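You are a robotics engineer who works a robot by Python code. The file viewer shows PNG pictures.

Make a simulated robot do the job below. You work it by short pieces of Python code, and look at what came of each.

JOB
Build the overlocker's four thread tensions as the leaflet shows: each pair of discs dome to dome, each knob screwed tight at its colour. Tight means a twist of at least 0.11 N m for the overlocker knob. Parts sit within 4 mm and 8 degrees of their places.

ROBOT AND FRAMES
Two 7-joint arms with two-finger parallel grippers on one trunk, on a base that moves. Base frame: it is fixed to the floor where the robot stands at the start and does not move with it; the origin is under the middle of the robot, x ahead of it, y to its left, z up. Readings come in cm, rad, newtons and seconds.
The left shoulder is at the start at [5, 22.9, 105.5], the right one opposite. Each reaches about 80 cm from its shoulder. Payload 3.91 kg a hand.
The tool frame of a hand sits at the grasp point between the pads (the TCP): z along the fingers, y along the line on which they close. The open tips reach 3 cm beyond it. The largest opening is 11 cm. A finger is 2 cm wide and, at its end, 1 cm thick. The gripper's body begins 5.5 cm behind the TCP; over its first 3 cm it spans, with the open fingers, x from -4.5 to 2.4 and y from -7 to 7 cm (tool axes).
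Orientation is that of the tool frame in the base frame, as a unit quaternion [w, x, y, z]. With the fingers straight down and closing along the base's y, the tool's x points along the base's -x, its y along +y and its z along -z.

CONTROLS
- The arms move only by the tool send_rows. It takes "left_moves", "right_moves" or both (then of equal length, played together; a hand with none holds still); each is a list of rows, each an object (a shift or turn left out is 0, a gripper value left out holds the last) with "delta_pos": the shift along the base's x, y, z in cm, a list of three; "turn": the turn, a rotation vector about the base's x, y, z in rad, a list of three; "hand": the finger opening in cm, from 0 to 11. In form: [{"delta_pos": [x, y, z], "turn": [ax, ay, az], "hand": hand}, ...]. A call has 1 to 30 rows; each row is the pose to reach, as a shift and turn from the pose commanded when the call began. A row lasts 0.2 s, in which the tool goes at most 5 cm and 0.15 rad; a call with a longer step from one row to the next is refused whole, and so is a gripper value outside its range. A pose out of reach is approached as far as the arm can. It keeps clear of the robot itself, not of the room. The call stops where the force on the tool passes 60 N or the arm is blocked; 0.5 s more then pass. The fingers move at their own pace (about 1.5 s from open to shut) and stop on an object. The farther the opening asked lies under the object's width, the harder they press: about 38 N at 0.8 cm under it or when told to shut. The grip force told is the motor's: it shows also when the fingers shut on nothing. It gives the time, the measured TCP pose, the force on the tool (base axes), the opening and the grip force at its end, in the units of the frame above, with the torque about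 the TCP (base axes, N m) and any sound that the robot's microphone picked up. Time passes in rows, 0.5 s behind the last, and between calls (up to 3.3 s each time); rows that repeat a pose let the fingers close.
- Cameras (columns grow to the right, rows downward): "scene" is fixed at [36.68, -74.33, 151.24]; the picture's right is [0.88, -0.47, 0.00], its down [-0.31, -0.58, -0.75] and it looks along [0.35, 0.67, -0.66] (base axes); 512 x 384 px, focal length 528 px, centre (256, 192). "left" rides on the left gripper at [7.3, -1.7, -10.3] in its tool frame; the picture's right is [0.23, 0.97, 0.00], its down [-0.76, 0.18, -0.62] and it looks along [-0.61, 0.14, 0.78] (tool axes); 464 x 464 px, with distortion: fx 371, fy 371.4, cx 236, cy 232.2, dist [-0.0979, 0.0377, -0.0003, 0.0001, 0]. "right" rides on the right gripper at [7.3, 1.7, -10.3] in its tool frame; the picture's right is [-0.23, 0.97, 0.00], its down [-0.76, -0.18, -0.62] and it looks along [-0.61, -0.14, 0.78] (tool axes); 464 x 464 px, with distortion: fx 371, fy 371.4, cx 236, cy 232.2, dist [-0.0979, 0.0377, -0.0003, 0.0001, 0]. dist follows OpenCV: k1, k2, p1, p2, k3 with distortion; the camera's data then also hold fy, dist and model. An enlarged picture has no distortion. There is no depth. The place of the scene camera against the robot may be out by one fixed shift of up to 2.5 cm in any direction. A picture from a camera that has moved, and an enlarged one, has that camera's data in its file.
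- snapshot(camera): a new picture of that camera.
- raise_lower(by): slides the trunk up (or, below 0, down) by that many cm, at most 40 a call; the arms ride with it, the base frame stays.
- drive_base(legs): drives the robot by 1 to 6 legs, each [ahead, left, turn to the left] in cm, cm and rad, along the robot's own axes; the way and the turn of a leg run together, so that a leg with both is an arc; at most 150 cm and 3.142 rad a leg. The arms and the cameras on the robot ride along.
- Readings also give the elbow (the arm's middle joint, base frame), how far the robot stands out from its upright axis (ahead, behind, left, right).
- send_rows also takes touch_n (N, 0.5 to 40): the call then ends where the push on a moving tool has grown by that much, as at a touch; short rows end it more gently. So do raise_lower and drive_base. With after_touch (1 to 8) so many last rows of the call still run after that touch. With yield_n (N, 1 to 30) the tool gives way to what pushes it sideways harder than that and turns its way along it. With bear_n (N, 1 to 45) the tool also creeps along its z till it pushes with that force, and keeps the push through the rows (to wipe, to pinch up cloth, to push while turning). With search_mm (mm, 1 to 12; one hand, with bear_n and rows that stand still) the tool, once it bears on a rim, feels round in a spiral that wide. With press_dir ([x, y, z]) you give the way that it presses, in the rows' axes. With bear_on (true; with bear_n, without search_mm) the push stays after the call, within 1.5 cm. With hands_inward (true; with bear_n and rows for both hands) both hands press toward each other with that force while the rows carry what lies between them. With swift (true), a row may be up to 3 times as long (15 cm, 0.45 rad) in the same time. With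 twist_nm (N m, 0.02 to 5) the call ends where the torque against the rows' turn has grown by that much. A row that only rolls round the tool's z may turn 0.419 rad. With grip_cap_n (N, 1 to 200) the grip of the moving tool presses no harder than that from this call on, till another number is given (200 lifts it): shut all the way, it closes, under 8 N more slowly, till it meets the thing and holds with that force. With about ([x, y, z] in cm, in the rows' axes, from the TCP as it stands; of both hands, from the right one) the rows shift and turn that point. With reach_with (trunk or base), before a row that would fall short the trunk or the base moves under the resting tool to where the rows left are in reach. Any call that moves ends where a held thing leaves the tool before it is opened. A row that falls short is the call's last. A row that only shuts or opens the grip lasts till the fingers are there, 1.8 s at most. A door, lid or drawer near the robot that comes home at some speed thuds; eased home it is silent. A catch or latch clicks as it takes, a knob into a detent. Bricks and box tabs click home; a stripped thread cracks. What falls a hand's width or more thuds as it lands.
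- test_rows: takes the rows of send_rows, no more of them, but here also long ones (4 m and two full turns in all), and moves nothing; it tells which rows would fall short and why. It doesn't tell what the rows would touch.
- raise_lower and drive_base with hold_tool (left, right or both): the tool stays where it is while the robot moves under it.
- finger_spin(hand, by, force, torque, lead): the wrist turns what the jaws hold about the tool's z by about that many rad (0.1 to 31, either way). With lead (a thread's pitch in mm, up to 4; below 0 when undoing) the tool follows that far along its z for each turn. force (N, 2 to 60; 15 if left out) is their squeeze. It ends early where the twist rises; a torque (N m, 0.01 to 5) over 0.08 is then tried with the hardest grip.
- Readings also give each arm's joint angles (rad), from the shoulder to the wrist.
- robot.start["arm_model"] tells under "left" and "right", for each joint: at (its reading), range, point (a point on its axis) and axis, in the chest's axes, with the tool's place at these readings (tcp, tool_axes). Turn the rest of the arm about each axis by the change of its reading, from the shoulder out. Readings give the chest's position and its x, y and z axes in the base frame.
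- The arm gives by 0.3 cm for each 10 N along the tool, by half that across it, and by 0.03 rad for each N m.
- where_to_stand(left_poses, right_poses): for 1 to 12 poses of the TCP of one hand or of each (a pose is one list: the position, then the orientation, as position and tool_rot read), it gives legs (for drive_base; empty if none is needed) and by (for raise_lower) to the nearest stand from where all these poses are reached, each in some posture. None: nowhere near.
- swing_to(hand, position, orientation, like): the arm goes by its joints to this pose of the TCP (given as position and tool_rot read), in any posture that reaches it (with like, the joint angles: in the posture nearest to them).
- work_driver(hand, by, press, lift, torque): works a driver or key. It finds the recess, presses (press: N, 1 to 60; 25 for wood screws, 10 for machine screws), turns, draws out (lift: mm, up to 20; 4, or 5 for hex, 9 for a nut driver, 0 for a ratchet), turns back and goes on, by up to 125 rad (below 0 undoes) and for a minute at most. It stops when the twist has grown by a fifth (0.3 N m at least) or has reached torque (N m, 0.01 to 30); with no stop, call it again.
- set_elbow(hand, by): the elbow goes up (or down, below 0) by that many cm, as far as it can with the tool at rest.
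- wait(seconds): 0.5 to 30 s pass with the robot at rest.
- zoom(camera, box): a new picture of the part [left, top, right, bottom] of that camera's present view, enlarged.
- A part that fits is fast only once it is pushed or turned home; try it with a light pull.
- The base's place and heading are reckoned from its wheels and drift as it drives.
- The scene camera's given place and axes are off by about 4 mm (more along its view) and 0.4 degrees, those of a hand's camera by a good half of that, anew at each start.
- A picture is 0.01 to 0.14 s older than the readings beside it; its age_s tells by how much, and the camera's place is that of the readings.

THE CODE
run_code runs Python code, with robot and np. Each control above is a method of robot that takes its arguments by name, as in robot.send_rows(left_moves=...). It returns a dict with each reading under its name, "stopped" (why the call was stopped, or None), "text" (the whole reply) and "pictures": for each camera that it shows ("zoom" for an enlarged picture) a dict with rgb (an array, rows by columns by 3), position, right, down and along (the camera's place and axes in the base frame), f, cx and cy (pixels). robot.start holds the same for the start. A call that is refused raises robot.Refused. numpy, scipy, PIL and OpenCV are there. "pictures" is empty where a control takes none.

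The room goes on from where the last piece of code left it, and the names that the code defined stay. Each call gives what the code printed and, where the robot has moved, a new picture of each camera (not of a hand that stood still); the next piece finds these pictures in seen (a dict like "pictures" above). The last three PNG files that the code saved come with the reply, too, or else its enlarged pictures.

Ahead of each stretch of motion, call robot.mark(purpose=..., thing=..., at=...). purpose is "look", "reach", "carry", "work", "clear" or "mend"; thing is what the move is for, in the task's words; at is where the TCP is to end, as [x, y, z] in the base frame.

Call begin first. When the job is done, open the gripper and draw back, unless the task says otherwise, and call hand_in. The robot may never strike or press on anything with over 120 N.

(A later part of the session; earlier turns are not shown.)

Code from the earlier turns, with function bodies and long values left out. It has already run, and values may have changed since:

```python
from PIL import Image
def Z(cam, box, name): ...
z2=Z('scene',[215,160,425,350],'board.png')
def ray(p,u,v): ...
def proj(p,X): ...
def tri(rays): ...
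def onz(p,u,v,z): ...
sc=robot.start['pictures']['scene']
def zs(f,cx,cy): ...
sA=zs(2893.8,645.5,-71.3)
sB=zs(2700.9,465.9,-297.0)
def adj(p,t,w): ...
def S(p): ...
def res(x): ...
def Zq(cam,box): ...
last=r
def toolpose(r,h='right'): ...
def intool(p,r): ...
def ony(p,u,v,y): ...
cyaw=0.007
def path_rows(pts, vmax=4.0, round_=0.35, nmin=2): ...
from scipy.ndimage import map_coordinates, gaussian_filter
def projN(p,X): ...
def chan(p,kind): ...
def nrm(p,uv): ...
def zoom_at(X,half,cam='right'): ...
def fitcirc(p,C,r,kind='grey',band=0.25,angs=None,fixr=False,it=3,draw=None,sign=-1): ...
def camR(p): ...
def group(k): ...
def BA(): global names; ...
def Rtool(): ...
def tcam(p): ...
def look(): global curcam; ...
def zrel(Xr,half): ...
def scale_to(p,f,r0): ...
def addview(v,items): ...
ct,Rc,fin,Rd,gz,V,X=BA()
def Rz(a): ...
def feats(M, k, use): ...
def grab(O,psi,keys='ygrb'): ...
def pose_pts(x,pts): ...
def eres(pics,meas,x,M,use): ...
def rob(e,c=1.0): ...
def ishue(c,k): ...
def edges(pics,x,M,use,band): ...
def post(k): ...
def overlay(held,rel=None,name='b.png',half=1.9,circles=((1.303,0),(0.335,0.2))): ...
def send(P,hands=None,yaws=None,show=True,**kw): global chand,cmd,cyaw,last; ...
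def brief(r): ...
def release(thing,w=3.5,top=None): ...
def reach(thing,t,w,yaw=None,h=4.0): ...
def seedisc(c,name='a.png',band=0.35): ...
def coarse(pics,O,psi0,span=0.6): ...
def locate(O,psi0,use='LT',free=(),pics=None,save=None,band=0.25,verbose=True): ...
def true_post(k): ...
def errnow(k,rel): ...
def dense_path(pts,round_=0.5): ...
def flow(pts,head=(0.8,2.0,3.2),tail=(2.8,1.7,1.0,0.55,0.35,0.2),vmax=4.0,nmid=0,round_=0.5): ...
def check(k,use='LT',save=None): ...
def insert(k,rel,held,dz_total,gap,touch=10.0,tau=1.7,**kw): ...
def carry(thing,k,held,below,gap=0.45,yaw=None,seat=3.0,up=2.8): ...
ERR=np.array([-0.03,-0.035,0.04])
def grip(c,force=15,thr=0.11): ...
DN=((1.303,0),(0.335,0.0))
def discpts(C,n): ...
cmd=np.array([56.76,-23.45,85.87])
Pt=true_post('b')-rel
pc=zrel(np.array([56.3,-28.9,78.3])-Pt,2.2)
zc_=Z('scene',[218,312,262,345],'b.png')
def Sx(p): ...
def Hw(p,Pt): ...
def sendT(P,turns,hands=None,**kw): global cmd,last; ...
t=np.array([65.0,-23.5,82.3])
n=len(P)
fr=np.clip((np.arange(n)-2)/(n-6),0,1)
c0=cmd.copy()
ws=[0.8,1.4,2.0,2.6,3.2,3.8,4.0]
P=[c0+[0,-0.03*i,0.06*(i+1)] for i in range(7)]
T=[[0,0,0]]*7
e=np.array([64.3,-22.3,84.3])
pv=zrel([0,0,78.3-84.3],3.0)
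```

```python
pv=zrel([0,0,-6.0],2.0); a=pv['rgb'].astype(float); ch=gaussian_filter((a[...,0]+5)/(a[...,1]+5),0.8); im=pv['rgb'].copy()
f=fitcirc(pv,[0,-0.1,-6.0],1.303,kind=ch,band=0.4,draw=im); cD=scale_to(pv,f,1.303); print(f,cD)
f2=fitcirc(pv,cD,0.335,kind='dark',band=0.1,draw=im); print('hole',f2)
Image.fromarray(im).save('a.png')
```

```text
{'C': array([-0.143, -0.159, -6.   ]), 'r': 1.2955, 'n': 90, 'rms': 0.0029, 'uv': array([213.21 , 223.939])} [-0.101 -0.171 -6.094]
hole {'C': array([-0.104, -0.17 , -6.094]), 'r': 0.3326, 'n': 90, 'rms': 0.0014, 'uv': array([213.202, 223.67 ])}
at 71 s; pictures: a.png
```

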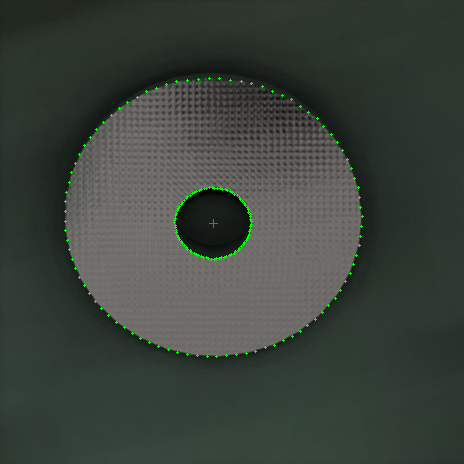

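```python
c0=cmd+[-0.07,-0.17,0]
robot.mark(purpose='mend',thing='the dome-down disc on the mat, gripped anew by its rim',at=list(map(float,c0-[0,0,3.4])))
zs_=[0.5,1.0,1.5,2.0,2.5,2.9,3.15,3.3,3.42,3.54,3.66]
P=[c0-[0,0,z] for z in zs_]
r=sendT(P,[[0.001,0.006,0]]*len(P),hands=[3.4]*len(P),touch_n=3)
if r['stopped']: cmd[:2]=c0[:2]
look()
pv=zrel([0,0,-2.7],2.0); a=pv['rgb'].astype(float); ch=gaussian_filter((a[...,0]+5)/(a[...,1]+5),0.8); im=pv['rgb'].copy()
f=fitcirc(pv,[0,0,-2.7],1.303,kind=ch,band=0.3,draw=im); cD=scale_to(pv,f,1.303); print(f,cD)
Image.fromarray(im).save('a.png')
```

```text
STOPPED stopped in row 11 (right hand): the force on the tool changed by as much as was asked; the commanded pose now lies on the row's line, as far along as the tool got
t 73.9 cmd [ 64.25 -22.58  81.02] pos [ 64.25 -22.58  81.02] zax [-0.006  0.004 -1.   ] yaw 0.008 F [-0.6, -1.0, -0.2] T [0.0, 0.02, 0.03] w 3.36 gf 0.0
{'C': array([-0.049,  0.049, -2.7  ]), 'r': 1.2887, 'n': 90, 'rms': 0.0046, 'uv': array([240.375, 229.749])} [ 0.03   0.031 -2.845]
at 74 s; pictures: scene, right, a.png
```

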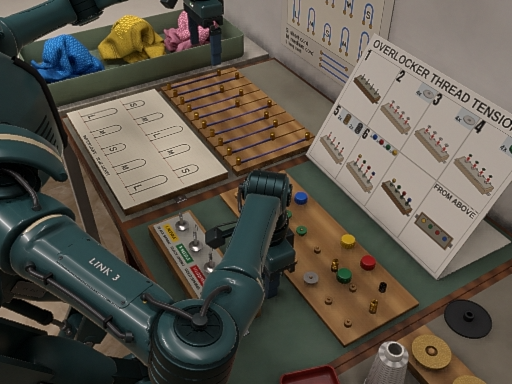

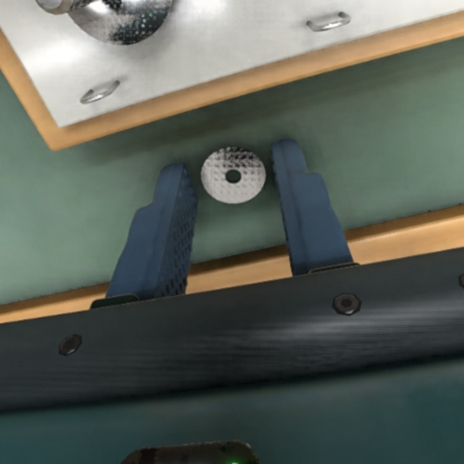

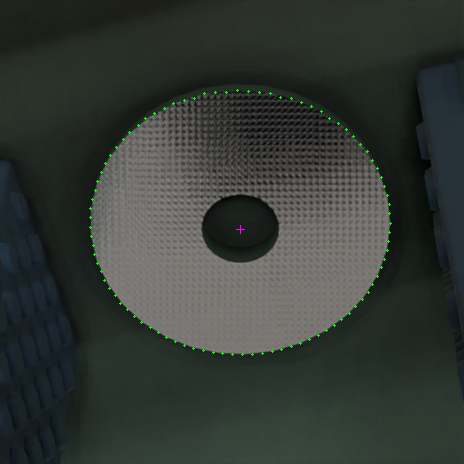

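```python
t=cmd+[0,0,-0.16]
r=sendT([t,t,t],[[-0.002,-0.003,0]]*3,hands=[3.0,2.9,0],grip_cap_n=26)
look()
def seemat(c):
    pv=zrel(c,2.0); a=pv['rgb'].astype(float); ch=gaussian_filter((a[...,0]+5)/(a[...,1]+5),0.8); im=pv['rgb'].copy()
    f=fitcirc(pv,c,1.303,kind=ch,band=0.2,draw=im); cD=scale_to(pv,f,1.303); print(f,cD)
    f2=fitcirc(pv,cD,0.333,kind='dark',band=0.1,draw=im); print('hole',f2)
    Image.fromarray(im).save('a.png'); return cD
held=seemat([0.02,0,-2.7])
```

```text
t 75.1 cmd [ 64.23 -22.47  80.86] pos [ 64.   -22.57  81.  ] zax [ 0.002  0.    -1.   ] yaw 0.006 F [0.3, -0.8, 2.3] T [0.0, -0.01, 0.04] w 2.48 gf 25.6
{'C': array([ 0.063,  0.005, -2.7  ]), 'r': 1.2905, 'n': 70, 'rms': 0.0071, 'uv': array([234.188, 239.683])} [ 0.134 -0.012 -2.826]
hole {'C': array([ 0.127, -0.004, -2.826]), 'r': 0.334, 'n': 90, 'rms': 0.0021, 'uv': array([234.922, 238.795])}
at 75 s; pictures: scene, right, a.png
```

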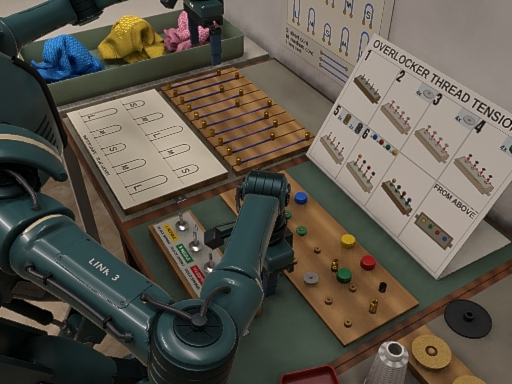

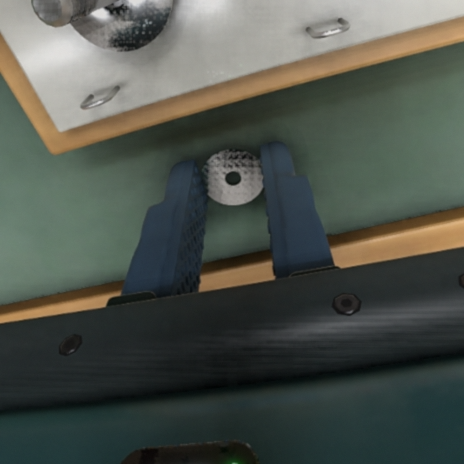

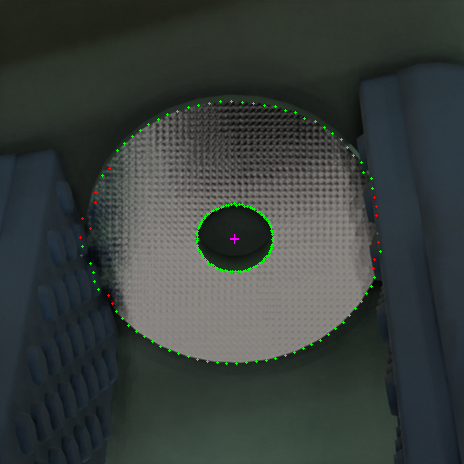

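```python
EH=np.array([-0.07,-0.05,0.03])
held=np.array([0.128,-0.005,-2.83])
carry('dome-down disc onto the blue post','b',held,0.32,gap=0.4,seat=3.32)
rel=check('b'); print('err',rel-held,'gap',held[2]-0.32-rel[2])
overlay(held,rel,circles=DN)
```

```text
t 77.6 cmd [ 56.787 -23.397  89.01 ] pos [ 56.85 -23.48  88.93] zax [ 0.  0. -1.] yaw 0.006 F [0.4, 0.5, -0.3] T [0.02, -0.01, 0.0] w 2.48 gf 25.1
block [-0.674 12.002 -3.469 -0.     0.     0.054] inl 235 / 249 rms 0.54
post b rel [-0.026  0.02  -3.468] track err [ 0.084 -0.075 -0.052]
err [-0.154  0.025 -0.638] gap 0.31777499556023114
at 78 s; pictures: scene, right, b.png
```

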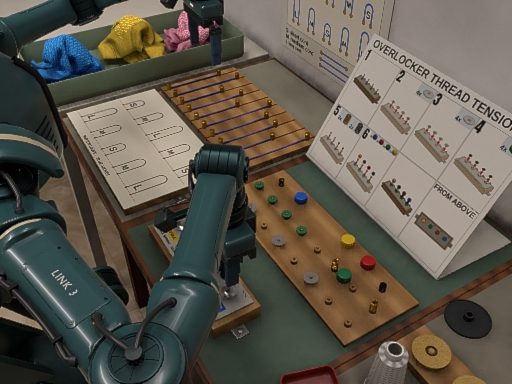

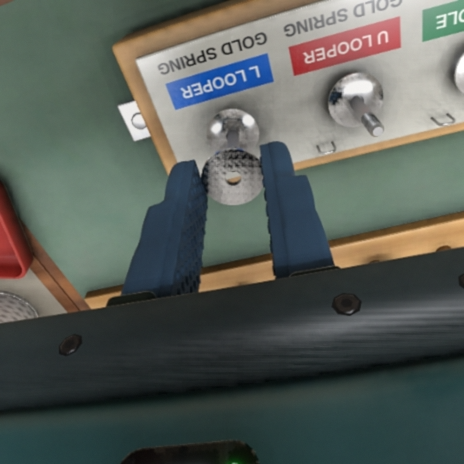

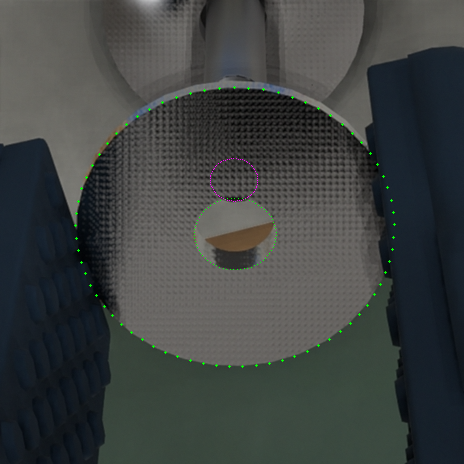

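```python
def enter(k,rel,held,below,depth=0.14,touch=4.0):
    g=held[2]-below-rel[2]; e0=errnow(k,rel)
    d=np.r_[(rel-held)[:2]+0.3*(e0-ERR)[:2],0]
    P=[cmd+d-[0,0,max(0.02,g-0.22)],cmd+d-[0,0,max(0.04,g-0.08)],cmd+d-[0,0,g+depth]]
    return send(P,touch_n=touch)
ERR=np.array([0.0,-0.035,0.02])
enter('b',rel,held,0.32)
rel=check('b'); print('err',rel-held,'gap',held[2]-0.32-rel[2])
overlay(held,rel,circles=DN,half=1.5)
```

```text
t 78.6 cmd [ 56.658 -23.384  88.552] pos [ 56.62 -23.51  88.56] zax [ 0.002  0.002 -1.   ] yaw 0.006 F [1.5, 1.2, 0.7] T [0.03, 0.0, -0.01] w 2.48 gf 24.8
block [-0.445 12.037 -3.071 -0.    -0.     0.055] inl 239 / 256 rms 0.51
post b rel [ 0.215  0.055 -3.066] track err [-0.028 -0.123  0.004]
err [ 0.087  0.06  -0.236] gap -0.08411447832684926
at 79 s; pictures: scene, right, b.png
```

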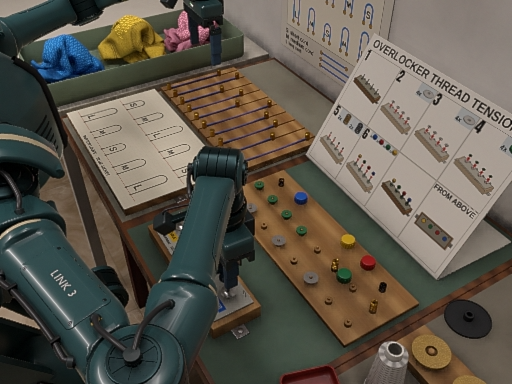

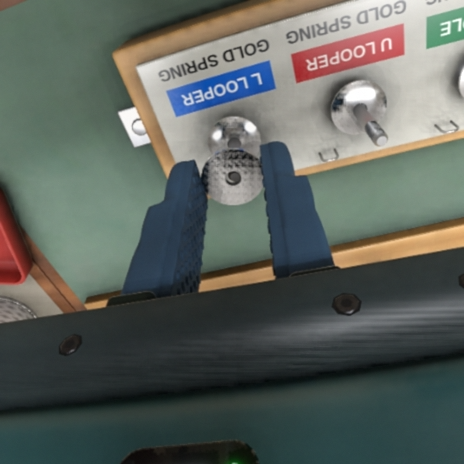

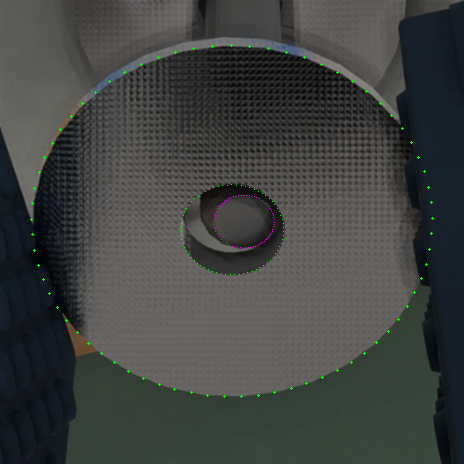

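```python
def slide(k,rel,held,dz,touch=7.0,gain=0.7):
    d=np.r_[gain*(rel-held)[:2],0]
    zs_=[0.08,0.22,0.4,0.65]; z=zs_[-1]
    zs_=[a for a in zs_ if a<dz-0.05]
    while z<dz-0.35: z=min(z+0.5,dz-0.2); zs_.append(z)
    zs_.append(dz)
    return send([cmd+d-[0,0,z] for z in zs_],touch_n=touch)
g=held[2]-0.32-rel[2]
slide('b',rel,held,g+3.32-0.06)
rel=check('b'); print('err',rel-held,'seat gap',held[2]-0.32-(rel[2]-3.32))
overlay(held,None,circles=DN)
```

```text
t 81.0 cmd [ 56.719 -23.342  85.376] pos [ 56.71 -23.39  85.32] zax [ 0.  0. -1.] yaw 0.006 F [1.7, -0.2, -0.8] T [0.01, -0.02, -0.04] w 2.48 gf 25.1
block [-0.489 11.998  0.109  0.    -0.     0.055] inl 224 / 230 rms 0.52
post b rel [0.173 0.016 0.105] track err [-0.048 -0.126  0.009]
err [0.045 0.021 2.935] seat gap 0.06501308224801283
at 81 s; pictures: scene, right, b.png
```

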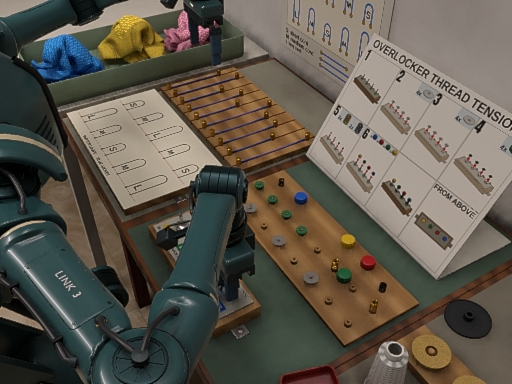

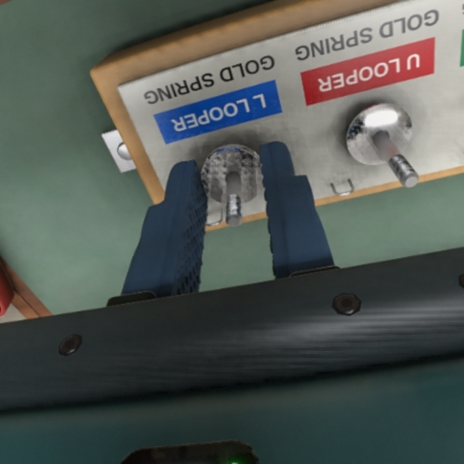

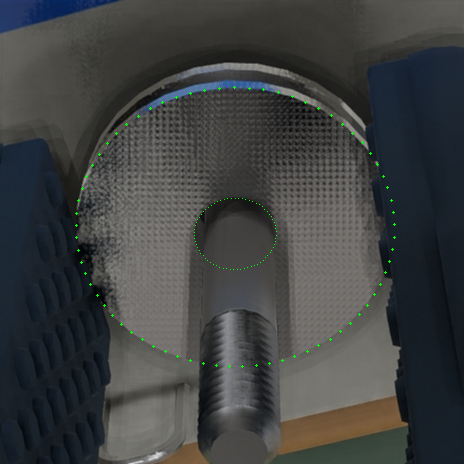

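```python
def reach(thing,t,w,yaw=None,h=4.0):
    t=np.array(t,float)
    robot.mark(purpose='reach',thing=thing,at=[float(a) for a in t])
    pts=[cmd,np.r_[t[:2],max(cmd[2],t[2]+h)+0.8],t]
    kw=dict(head=(1.2,2.8),tail=(2.6,1.5,0.7,0.25))
    P=flow(pts,**kw); yaws=None
    if yaw is not None:
        m=int(np.ceil(abs(yaw-cyaw)/0.14)); nm=0
        while len(P)-3<m: nm+=1; P=flow(pts,nmid=nm,**kw)
        n=len(P); m=n-3
        yaws=[cyaw+(yaw-cyaw)*min(1,(i+1)/m) for i in range(n)]
    r=send(P,hands=[w]*len(P),yaws=yaws); look(); return r
offB=np.array([0.03,-0.02,0.0])
release('disc on the blue post')
look(); pz=zrel(true_post('b')-cmd-[0,0,2.6],2.5); Image.fromarray(pz['rgb']).save('b.png')
reach('dome-down disc for the red tension',np.r_[X['d5'][:2],X['d5'][2]+2.72]-offB,3.5)
c=seedisc([0,0,-2.68])
```

```text
t 84.6 cmd [ 71.544 -25.924  82.607] pos [ 71.51 -25.87  82.56] zax [ 0.  0. -1.] yaw 0.006 F [-0.4, 0.0, 0.6] T [-0.02, -0.01, 0.03] w 3.51 gf 0.1
disc [-0.013 -0.049 -2.613] 90 0.0045
at 85 s; pictures: scene, right, b.png, a.png
```

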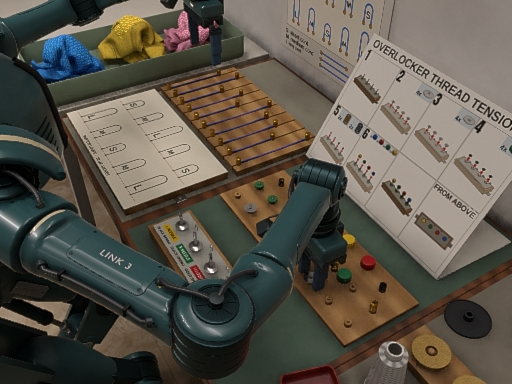

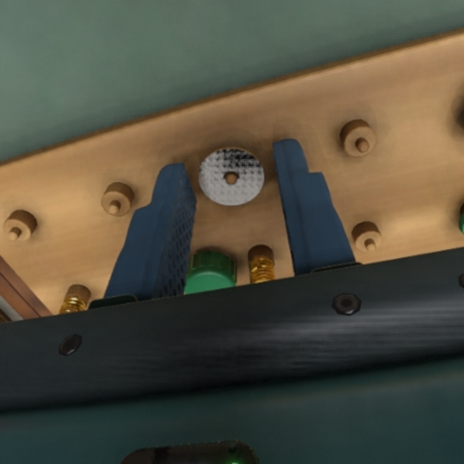

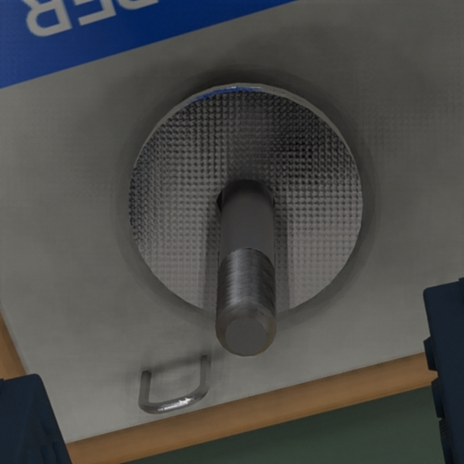

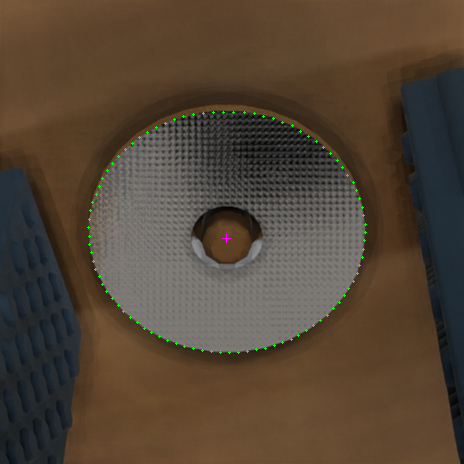

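```python
ERR=np.array([-0.02,-0.06,0.02]); EH=np.array([-0.04,-0.06,0.02])
def enter(k,rel,held,below,depth=0.14,touch=4.0):
    g=held[2]-below-rel[2]; e0=errnow(k,rel)
    d=np.r_[(rel-held)[:2]+0.5*(e0-ERR)[:2],0]
    P=[cmd+d-[0,0,max(0.02,g-0.22)],cmd+d-[0,0,max(0.04,g-0.08)],cmd+d-[0,0,g+depth]]
    return send(P,touch_n=touch)
grip(c,force=26)
held=seedisc([0,0,-2.63],band=0.2)
carry('dome-down disc onto the red post','r',held,0.32,gap=0.4,seat=3.32)
rel=check('r'); print('err',rel-held,'gap',held[2]-0.32-rel[2])
overlay(held,rel,circles=DN,name='c.png')
enter('r',rel,held,0.32)
rel=check('r'); print('err',rel-held,'gap',held[2]-0.32-rel[2])
overlay(held,rel,circles=DN,half=1.5)
```

```text
t 85.9 cmd [ 71.544 -25.924  82.607] pos [ 71.51 -25.89  82.53] zax [ 0.  0. -1.] yaw 0.006 F [0.6, -0.4, 0.0] T [0.0, 0.01, -0.03] w 2.52 gf 22.3
disc [ 0.008 -0.022 -2.594] 72 0.0077
t 88.8 cmd [ 56.547 -17.378  88.784] pos [ 56.49 -17.45  88.73] zax [ 0.  0. -1.] yaw 0.006 F [-1.0, 0.3, -0.9] T [-0.02, 0.0, 0.01] w 2.52 gf 22.2
block [-0.322  5.914 -3.196 -0.001 -0.     0.054] inl 339 / 355 rms 0.56
post r rel [ 0.004 -0.078 -3.189] track err [-0.036 -0.005 -0.105]
err [-0.004 -0.055 -0.595] gap 0.2746175080951945
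t 89.7 cmd [ 56.535 -17.406  88.37 ] pos [ 56.61 -17.42  88.16] zax [ 0.  0. -1.] yaw 0.006 F [-0.1, 0.0, 1.0] T [-0.02, -0.03, 0.0] w 2.52 gf 22.5
block [-0.358  6.052 -2.739 -0.001  0.     0.054] inl 333 / 353 rms 0.55
post r rel [-0.035  0.061 -2.734] track err [ 0.015 -0.116 -0.145]
err [-0.043  0.084 -0.14 ] gap -0.18006761450314857
at 90 s; pictures: scene, right, a.png, c.png, b.png
```

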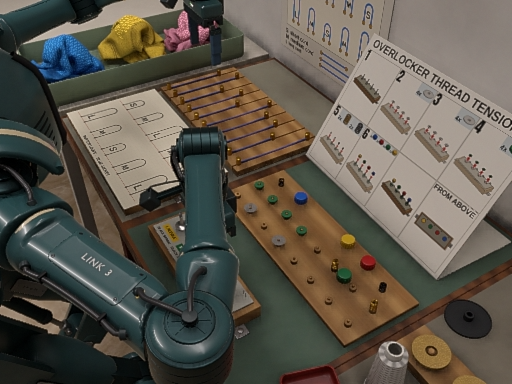

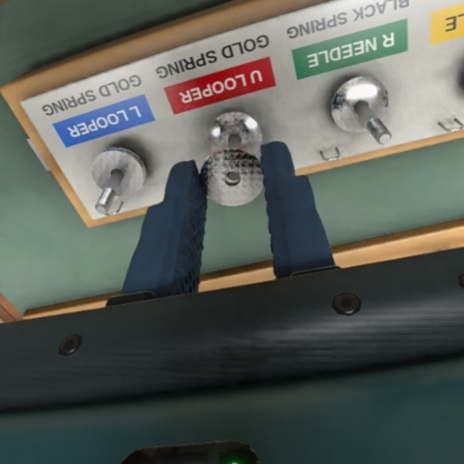

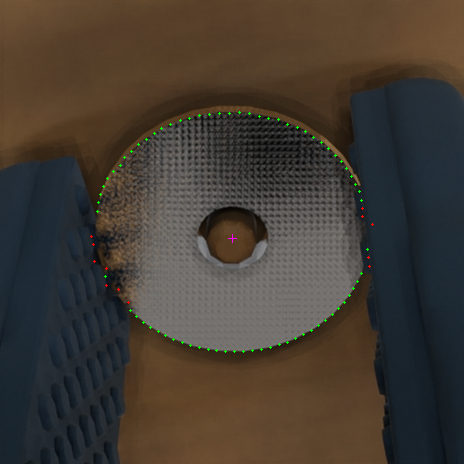

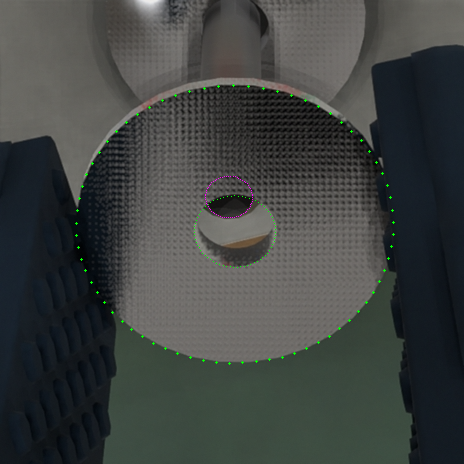

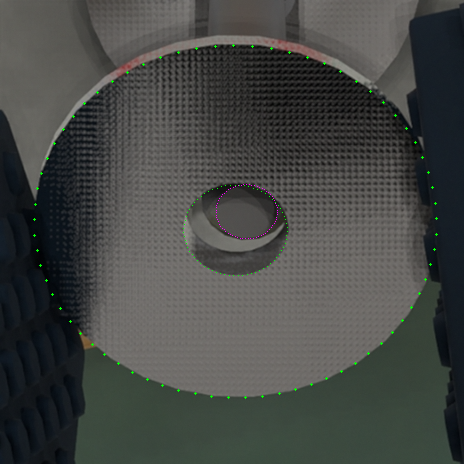

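```python
g=held[2]-0.32-rel[2]
slide('r',rel,held,g+3.32-0.15)
rel=check('r'); print('err',rel-held,'seat gap',held[2]-0.32-(rel[2]-3.32))
overlay(held,None,circles=DN)
```

```text
t 91.9 cmd [ 56.504 -17.347  85.38 ] pos [ 56.45 -17.49  85.2 ] zax [ 0.  0. -1.] yaw 0.006 F [-0.4, -0.6, -0.3] T [-0.02, 0.01, -0.01] w 2.52 gf 22.5
block [-0.304  5.992  0.283 -0.     0.     0.054] inl 332 / 341 rms 0.36
post r rel [0.023 0.001 0.285] track err [-0.012 -0.115 -0.175]
err [0.014 0.024 2.88 ] seat gap 0.12042151037409354
at 92 s; pictures: scene, right, b.png
```

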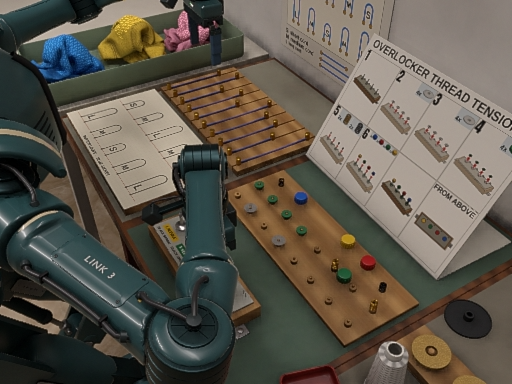

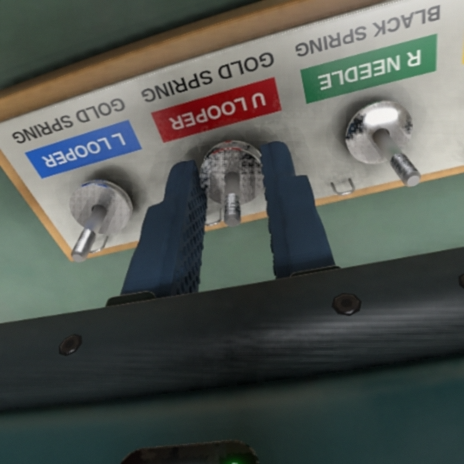

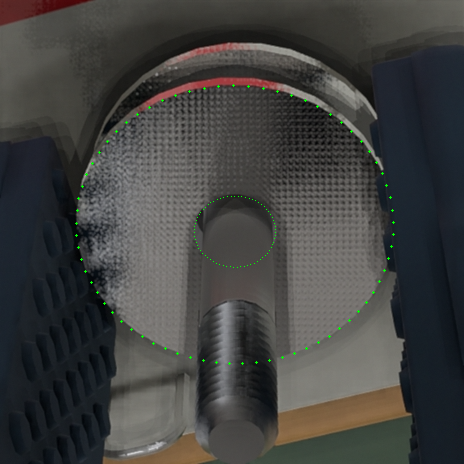

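```python
release('disc on the red post')
look(); pz=zrel(true_post('r')-cmd-[0,0,2.6],2.5); Image.fromarray(pz['rgb']).save('b.png')
reach('dome-down disc for the green tension',np.r_[X['d3'][:2],X['d3'][2]+2.76]-offB,3.5)
c=seedisc([0,0,-2.68])
```

```text
t 95.4 cmd [ 70.966 -15.539  82.647] pos [ 70.9  -15.5   82.52] zax [ 0.  0. -1.] yaw 0.006 F [1.3, 0.2, 0.7] T [0.0, 0.01, -0.01] w 3.53 gf 0.0
disc [ 0.094 -0.007 -2.685] 90 0.0046
at 95 s; pictures: scene, right, b.png, a.png
```

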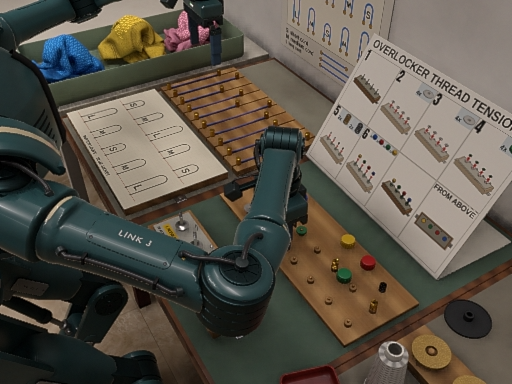

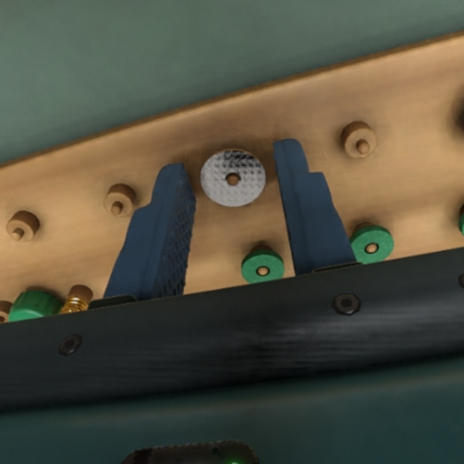

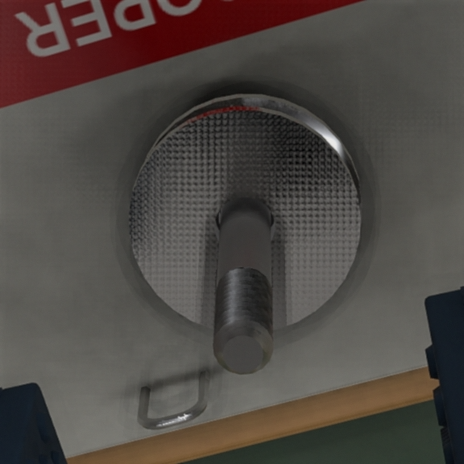

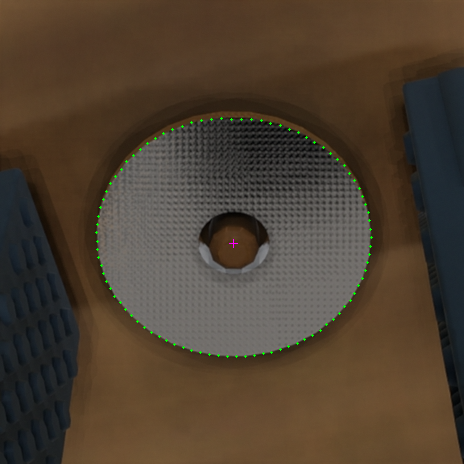

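```python
grip(c,force=26)
held=seedisc([0.08,0,-2.68],band=0.2)
carry('dome-down disc onto the green post','g',held,0.32,gap=0.45,seat=3.32)
rel=check('g'); print('err',rel-held,'gap',held[2]-0.32-rel[2])
overlay(held,rel,circles=DN,name='c.png')
enter('g',rel,held,0.32)
rel=check('g'); print('err',rel-held,'gap',held[2]-0.32-rel[2])
overlay(held,rel,circles=DN,half=1.5)
```

```text
t 96.9 cmd [ 70.966 -15.539  82.647] pos [ 70.89 -15.49  82.51] zax [ 0.  0. -1.] yaw 0.006 F [0.4, -0.3, -1.1] T [-0.03, 0.01, 0.0] w 2.53 gf 21.8
disc [ 0.117 -0.022 -2.704] 73 0.0068
t 99.6 cmd [ 56.108 -11.388  88.944] pos [ 56.04 -11.51  88.87] zax [ 0.  0. -1.] yaw 0.006 F [0.1, 0.8, 0.2] T [-0.03, 0.02, 0.02] w 2.53 gf 22.7
block [ 0.147 -0.012 -3.376 -0.    -0.     0.055] inl 377 / 388 rms 0.45
post g rel [ 0.147 -0.012 -3.376] track err [-0.07  -0.07  -0.078]
err [ 0.03   0.01  -0.672] gap 0.3523669689437199
t 100.7 cmd [ 56.113 -11.383  88.452] pos [ 56.27 -11.26  88.43] zax [ 0.  0. -1.] yaw 0.004 F [-0.9, 0.4, 0.2] T [0.0, 0.02, -0.03] w 2.53 gf 22.8
block [ 0.028 -0.099 -2.877 -0.001 -0.     0.053] inl 329 / 345 rms 0.50
post g rel [ 0.028 -0.099 -2.877] track err [ 0.044  0.012 -0.085]
err [-0.089 -0.077 -0.173] gap -0.14697893805378426
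at 101 s; pictures: scene, right, a.png, c.png, b.png
```

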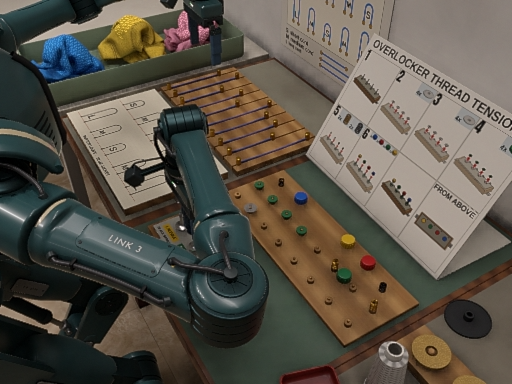

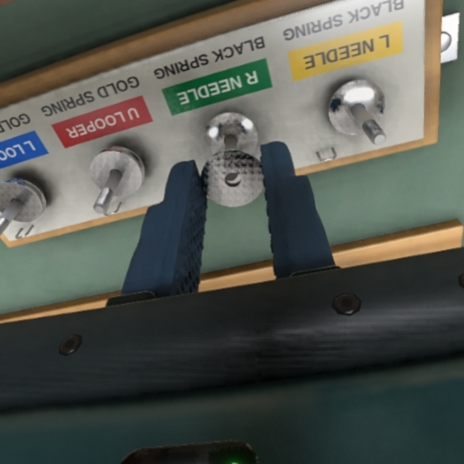

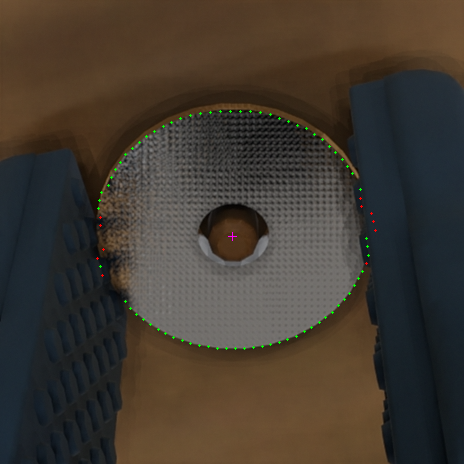

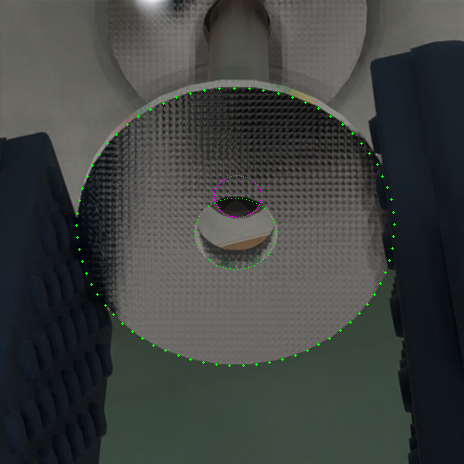

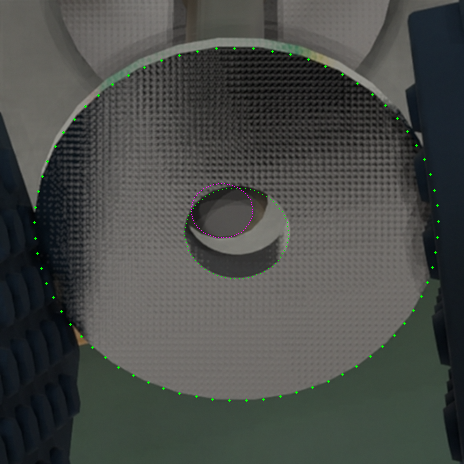

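```python
g=held[2]-0.32-rel[2]
slide('g',rel,held,g+3.32-0.08)
rel=check('g'); print('err',rel-held,'seat gap',held[2]-0.32-(rel[2]-3.32))
overlay(held,None,circles=DN)
```

```text
t 103.2 cmd [ 56.05  -11.437  85.359] pos [ 56.07 -11.4   85.34] zax [ 0.002  0.    -1.   ] yaw 0.004 F [0.2, 0.9, 0.3] T [0.0, 0.01, 0.01] w 2.53 gf 22.1
block [ 0.128  0.01   0.123 -0.    -0.     0.054] inl 325 / 339 rms 0.51
post g rel [0.128 0.01  0.123] track err [ 0.006 -0.043  0.008]
err [0.011 0.032 2.827] seat gap 0.17261847033545985
at 103 s; pictures: scene, right, b.png
```

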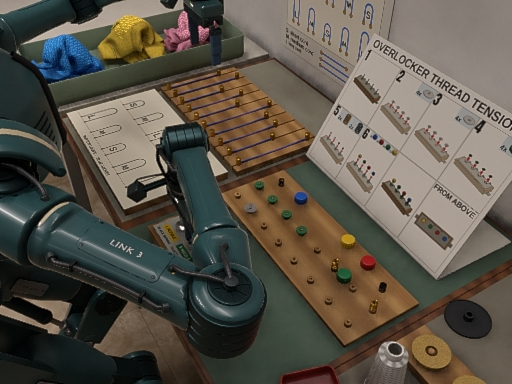

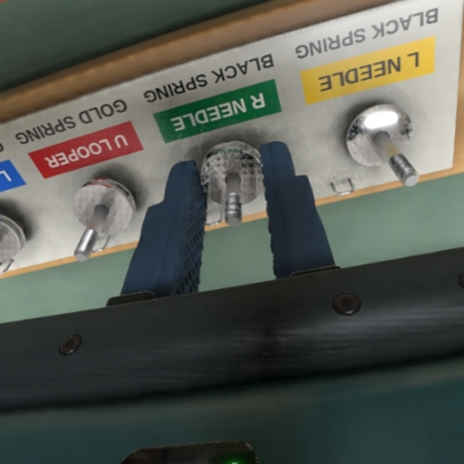

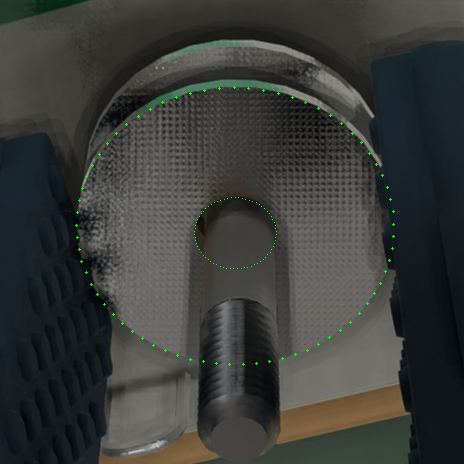

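```python
release('disc on the green post')
look(); pz=zrel(true_post('g')-cmd-[0,0,2.6],2.5); Image.fromarray(pz['rgb']).save('b.png')
reach('dome-down disc for the yellow tension',np.r_[X['d1'][:2],X['d1'][2]+2.76]-offB,3.5)
c=seedisc([0,0,-2.68])
Pt=X['d1']-c
ims=[]
for k in ('w0','w1'):
    cw=np.r_[X[k][:2],79.9]-Pt; p=zrel(cw,1.6); im=p['rgb'].copy()
    try:
        f=fitcirc(p,cw,0.33,kind='green',band=0.15,draw=im,sign=1); print(k,'hole',f,f['C']+Pt)
        f=fitcirc(p,f['C'],1.0,kind='lum',band=0.15,draw=im,sign=0); print(k,'rim',f,f['C']+Pt)
    except Exception as e: print(e)
    ims.append(im)
Image.fromarray(np.hstack(ims)).save('c.png')
```

```text
t 106.7 cmd [70.39  -5.138 82.647] pos [70.32 -5.   82.47] zax [ 0.002  0.    -1.   ] yaw 0.004 F [-0.3, 0.5, 0.5] T [-0.01, 0.03, 0.01] w 3.49 gf 0.0
disc [ 0.05  -0.107 -2.607] 90 0.0054
w0 hole {'C': array([ 5.004,  5.382, -2.594]), 'r': 0.2914, 'n': 59, 'rms': 0.0114, 'uv': array([229.099, 237.504])} [75.374  0.331 79.9  ]
w0 rim {'C': array([ 4.986,  5.456, -2.594]), 'r': 0.9933, 'n': 50, 'rms': 0.0125, 'uv': array([239.699, 233.884])} [75.356  0.405 79.9  ]
w1 hole {'C': array([ 5.296,  0.186, -2.594]), 'r': 0.293, 'n': 64, 'rms': 0.0126, 'uv': array([232.099, 233.099])} [75.665 -4.865 79.9  ]
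w1 rim {'C': array([ 5.335,  0.162, -2.594]), 'r': 1.0557, 'n': 74, 'rms': 0.0069, 'uv': array([229.792, 237.612])} [75.705 -4.889 79.9  ]
at 107 s; pictures: scene, right, b.png, a.png, c.png
```

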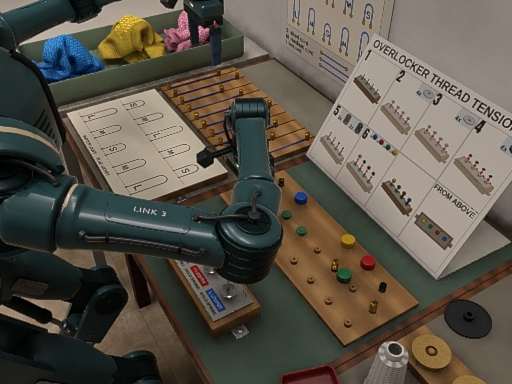

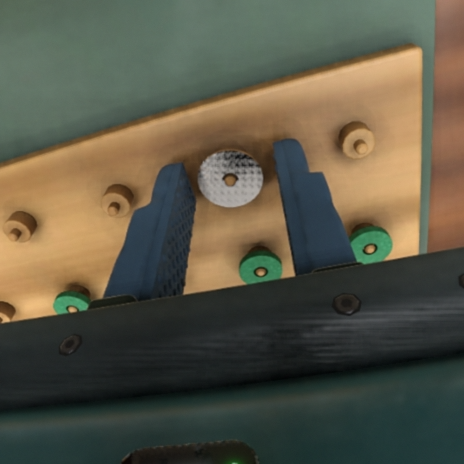

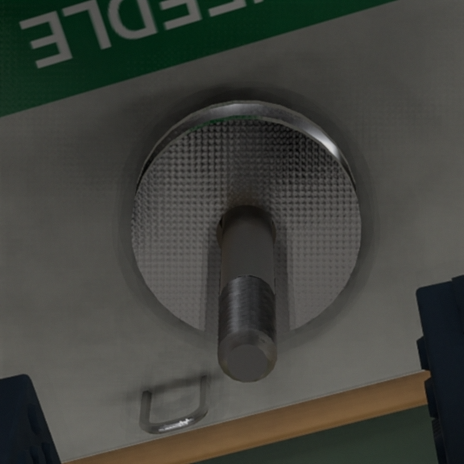

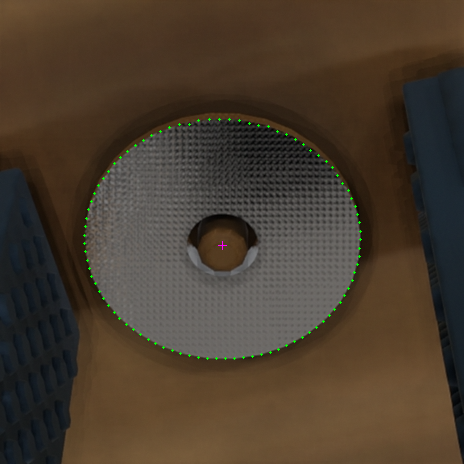

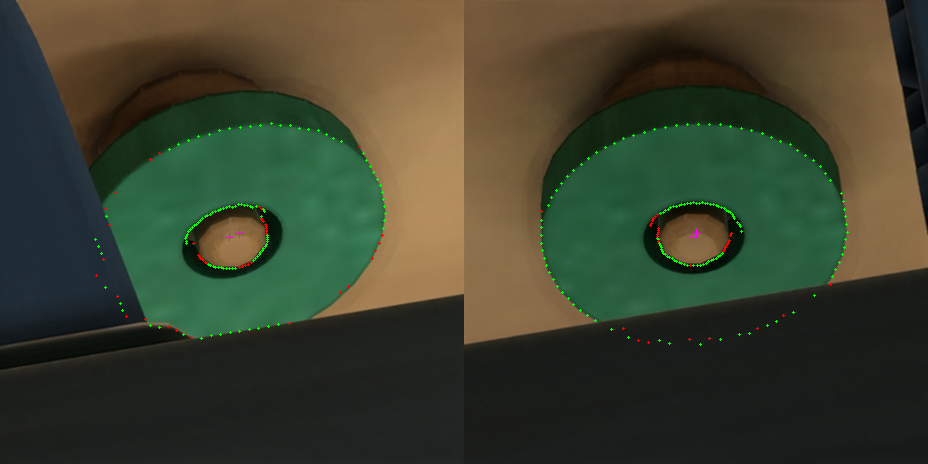

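```python
ERR=np.array([-0.01,-0.05,-0.02]); EH=np.array([-0.05,-0.06,-0.02])
grip(c,force=26)
held=seedisc([0.05,0,-2.61],band=0.2); held[1]=0.5*(held[1]-0.003)
carry('dome-down disc onto the yellow post','y',held,0.32,gap=0.45,seat=3.32)
rel=check('y'); print('err',rel-held,'gap',held[2]-0.32-rel[2])
overlay(held,rel,circles=DN,name='c.png')
enter('y',rel,held,0.32)
rel=check('y'); print('err',rel-held,'gap',held[2]-0.32-rel[2])
overlay(held,rel,circles=DN,half=1.5)
```

```text
t 107.7 cmd [70.39  -5.138 82.647] pos [70.31 -5.   82.46] zax [ 0.002  0.    -1.   ] yaw 0.004 F [0.8, -0.1, -0.1] T [0.01, 0.0, 0.02] w 2.51 gf 24.8
disc [ 0.08  -0.025 -2.628] 72 0.0058
t 110.4 cmd [55.825 -5.405 88.908] pos [55.7  -5.47 88.96] zax [ 0.  0. -1.] yaw 0.004 F [-0.1, 0.1, 0.7] T [0.01, -0.01, -0.01] w 2.51 gf 24.8
block [ 0.486 -5.924 -3.394 -0.    -0.     0.054] inl 215 / 226 rms 0.46
post y rel [ 0.165  0.067 -3.397] track err [-0.135 -0.141 -0.021]
err [ 0.085  0.081 -0.769] gap 0.44932577914441163
t 111.3 cmd [55.847 -5.369 88.319] pos [55.82 -5.4  88.26] zax [ 0.  0. -1.] yaw 0.004 F [0.2, 0.0, 0.2] T [0.02, 0.01, 0.02] w 2.51 gf 24.5
block [ 0.38  -5.983 -2.846  0.     0.     0.054] inl 189 / 197 rms 0.47
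post y rel [ 0.057  0.008 -2.843] track err [-0.049 -0.118  0.014]
err [-0.023  0.022 -0.215] gap -0.1048854166842541
at 111 s; pictures: scene, right, a.png, c.png, b.png
```

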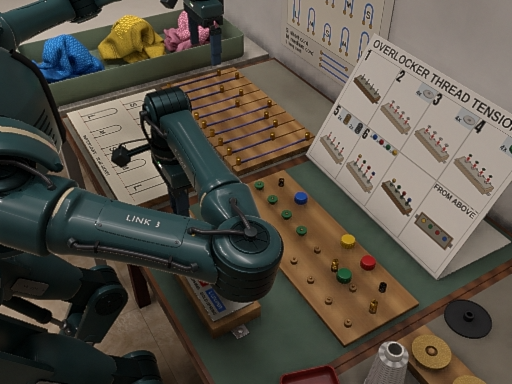

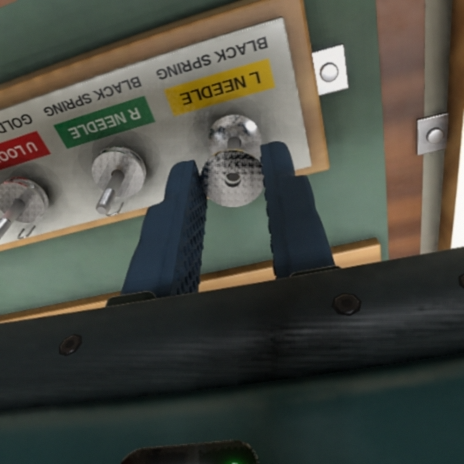

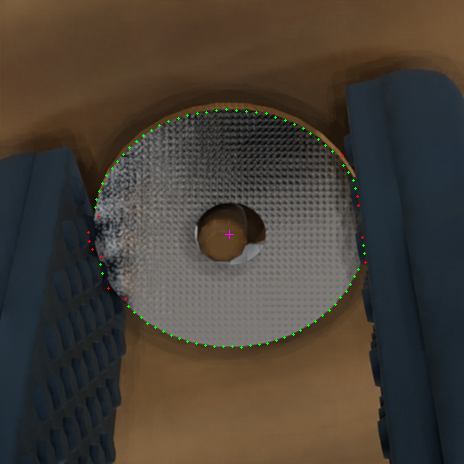

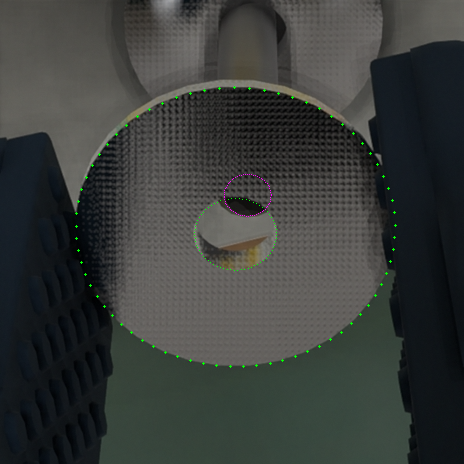

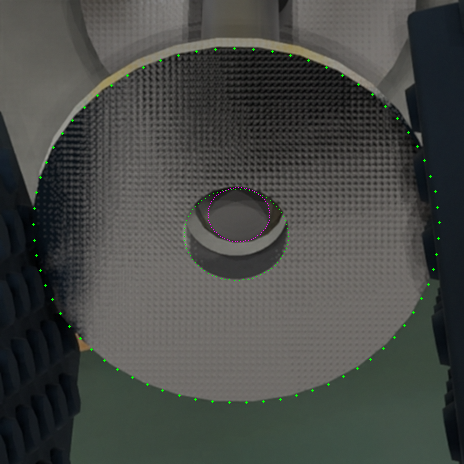

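```python
g=held[2]-0.32-rel[2]
slide('y',rel,held,g+3.32-0.08)
rel=check('y'); sg=held[2]-0.32-(rel[2]-3.32); print('err',rel-held,'seat gap',sg)
overlay(held,None,circles=DN,name='c.png')
assert not last['stopped'] and sg<0.35
release('disc on the yellow post')
look(); pz=zrel(true_post('y')-cmd-[0,0,2.6],2.5); Image.fromarray(pz['rgb']).save('b.png')
WX={'w0':np.array([75.34,0.35,79.95]),'w1':np.array([75.63,-4.85,79.95]),'w2':np.array([75.92,-10.06,79.95]),'w3':np.array([76.21,-15.26,79.95])}
offB=np.array([-0.03,0.0,-0.08])
reach('green washer for the yellow tension',WX['w0']+[0,0,2.72]-offB,3.0)
def seewasher(c,name='a.png',band=0.3):
    p=zrel(c,1.8); im=p['rgb'].copy(); a=p['rgb'].astype(float)
    ch=gaussian_filter(np.clip(a[...,1]-a[...,0],0,None),0.8)
    f=fitcirc(p,c,1.05,kind=ch,band=band,draw=im); c2=scale_to(p,f,RW); 
    f2=fitcirc(p,c2,0.345,kind=ch,band=0.1,draw=im,sign=1)
    print('washer',c2,f['r'],f['n'],f['rms'],'hole',f2['C'],f2['r'],f2['n'],f2['rms'])
    Image.fromarray(im).save(name); return c2
RW=1.05
c=seewasher([0,0,-2.72])
```

```text
t 113.8 cmd [55.831 -5.354 85.183] pos [55.75 -5.48 85.24] zax [ 0.002 -0.002 -1.   ] yaw 0.004 F [2.3, -1.5, 0.7] T [-0.01, -0.05, -0.01] w 2.51 gf 24.4
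block [ 0.435 -6.     0.27  -0.     0.     0.054] inl 157 / 165 rms 0.35
post y rel [ 0.11  -0.009  0.268] track err [-0.086 -0.116  0.039]
err [0.03  0.005 2.896] seat gap 0.10421229047905056
t 117.6 cmd [75.37  0.35 82.75] pos [75.34  0.33 82.82] zax [-0.002 -0.    -1.   ] yaw 0.006 F [0.2, -0.7, 0.0] T [0.03, -0.01, -0.02] w 3.0 gf 0.1
washer [-0.458  0.036 -1.976] 1.1134 48 0.0149 hole [-0.421  0.042 -1.976] 0.2803 68 0.0109
at 118 s; pictures: scene, right, c.png, b.png, a.png
```

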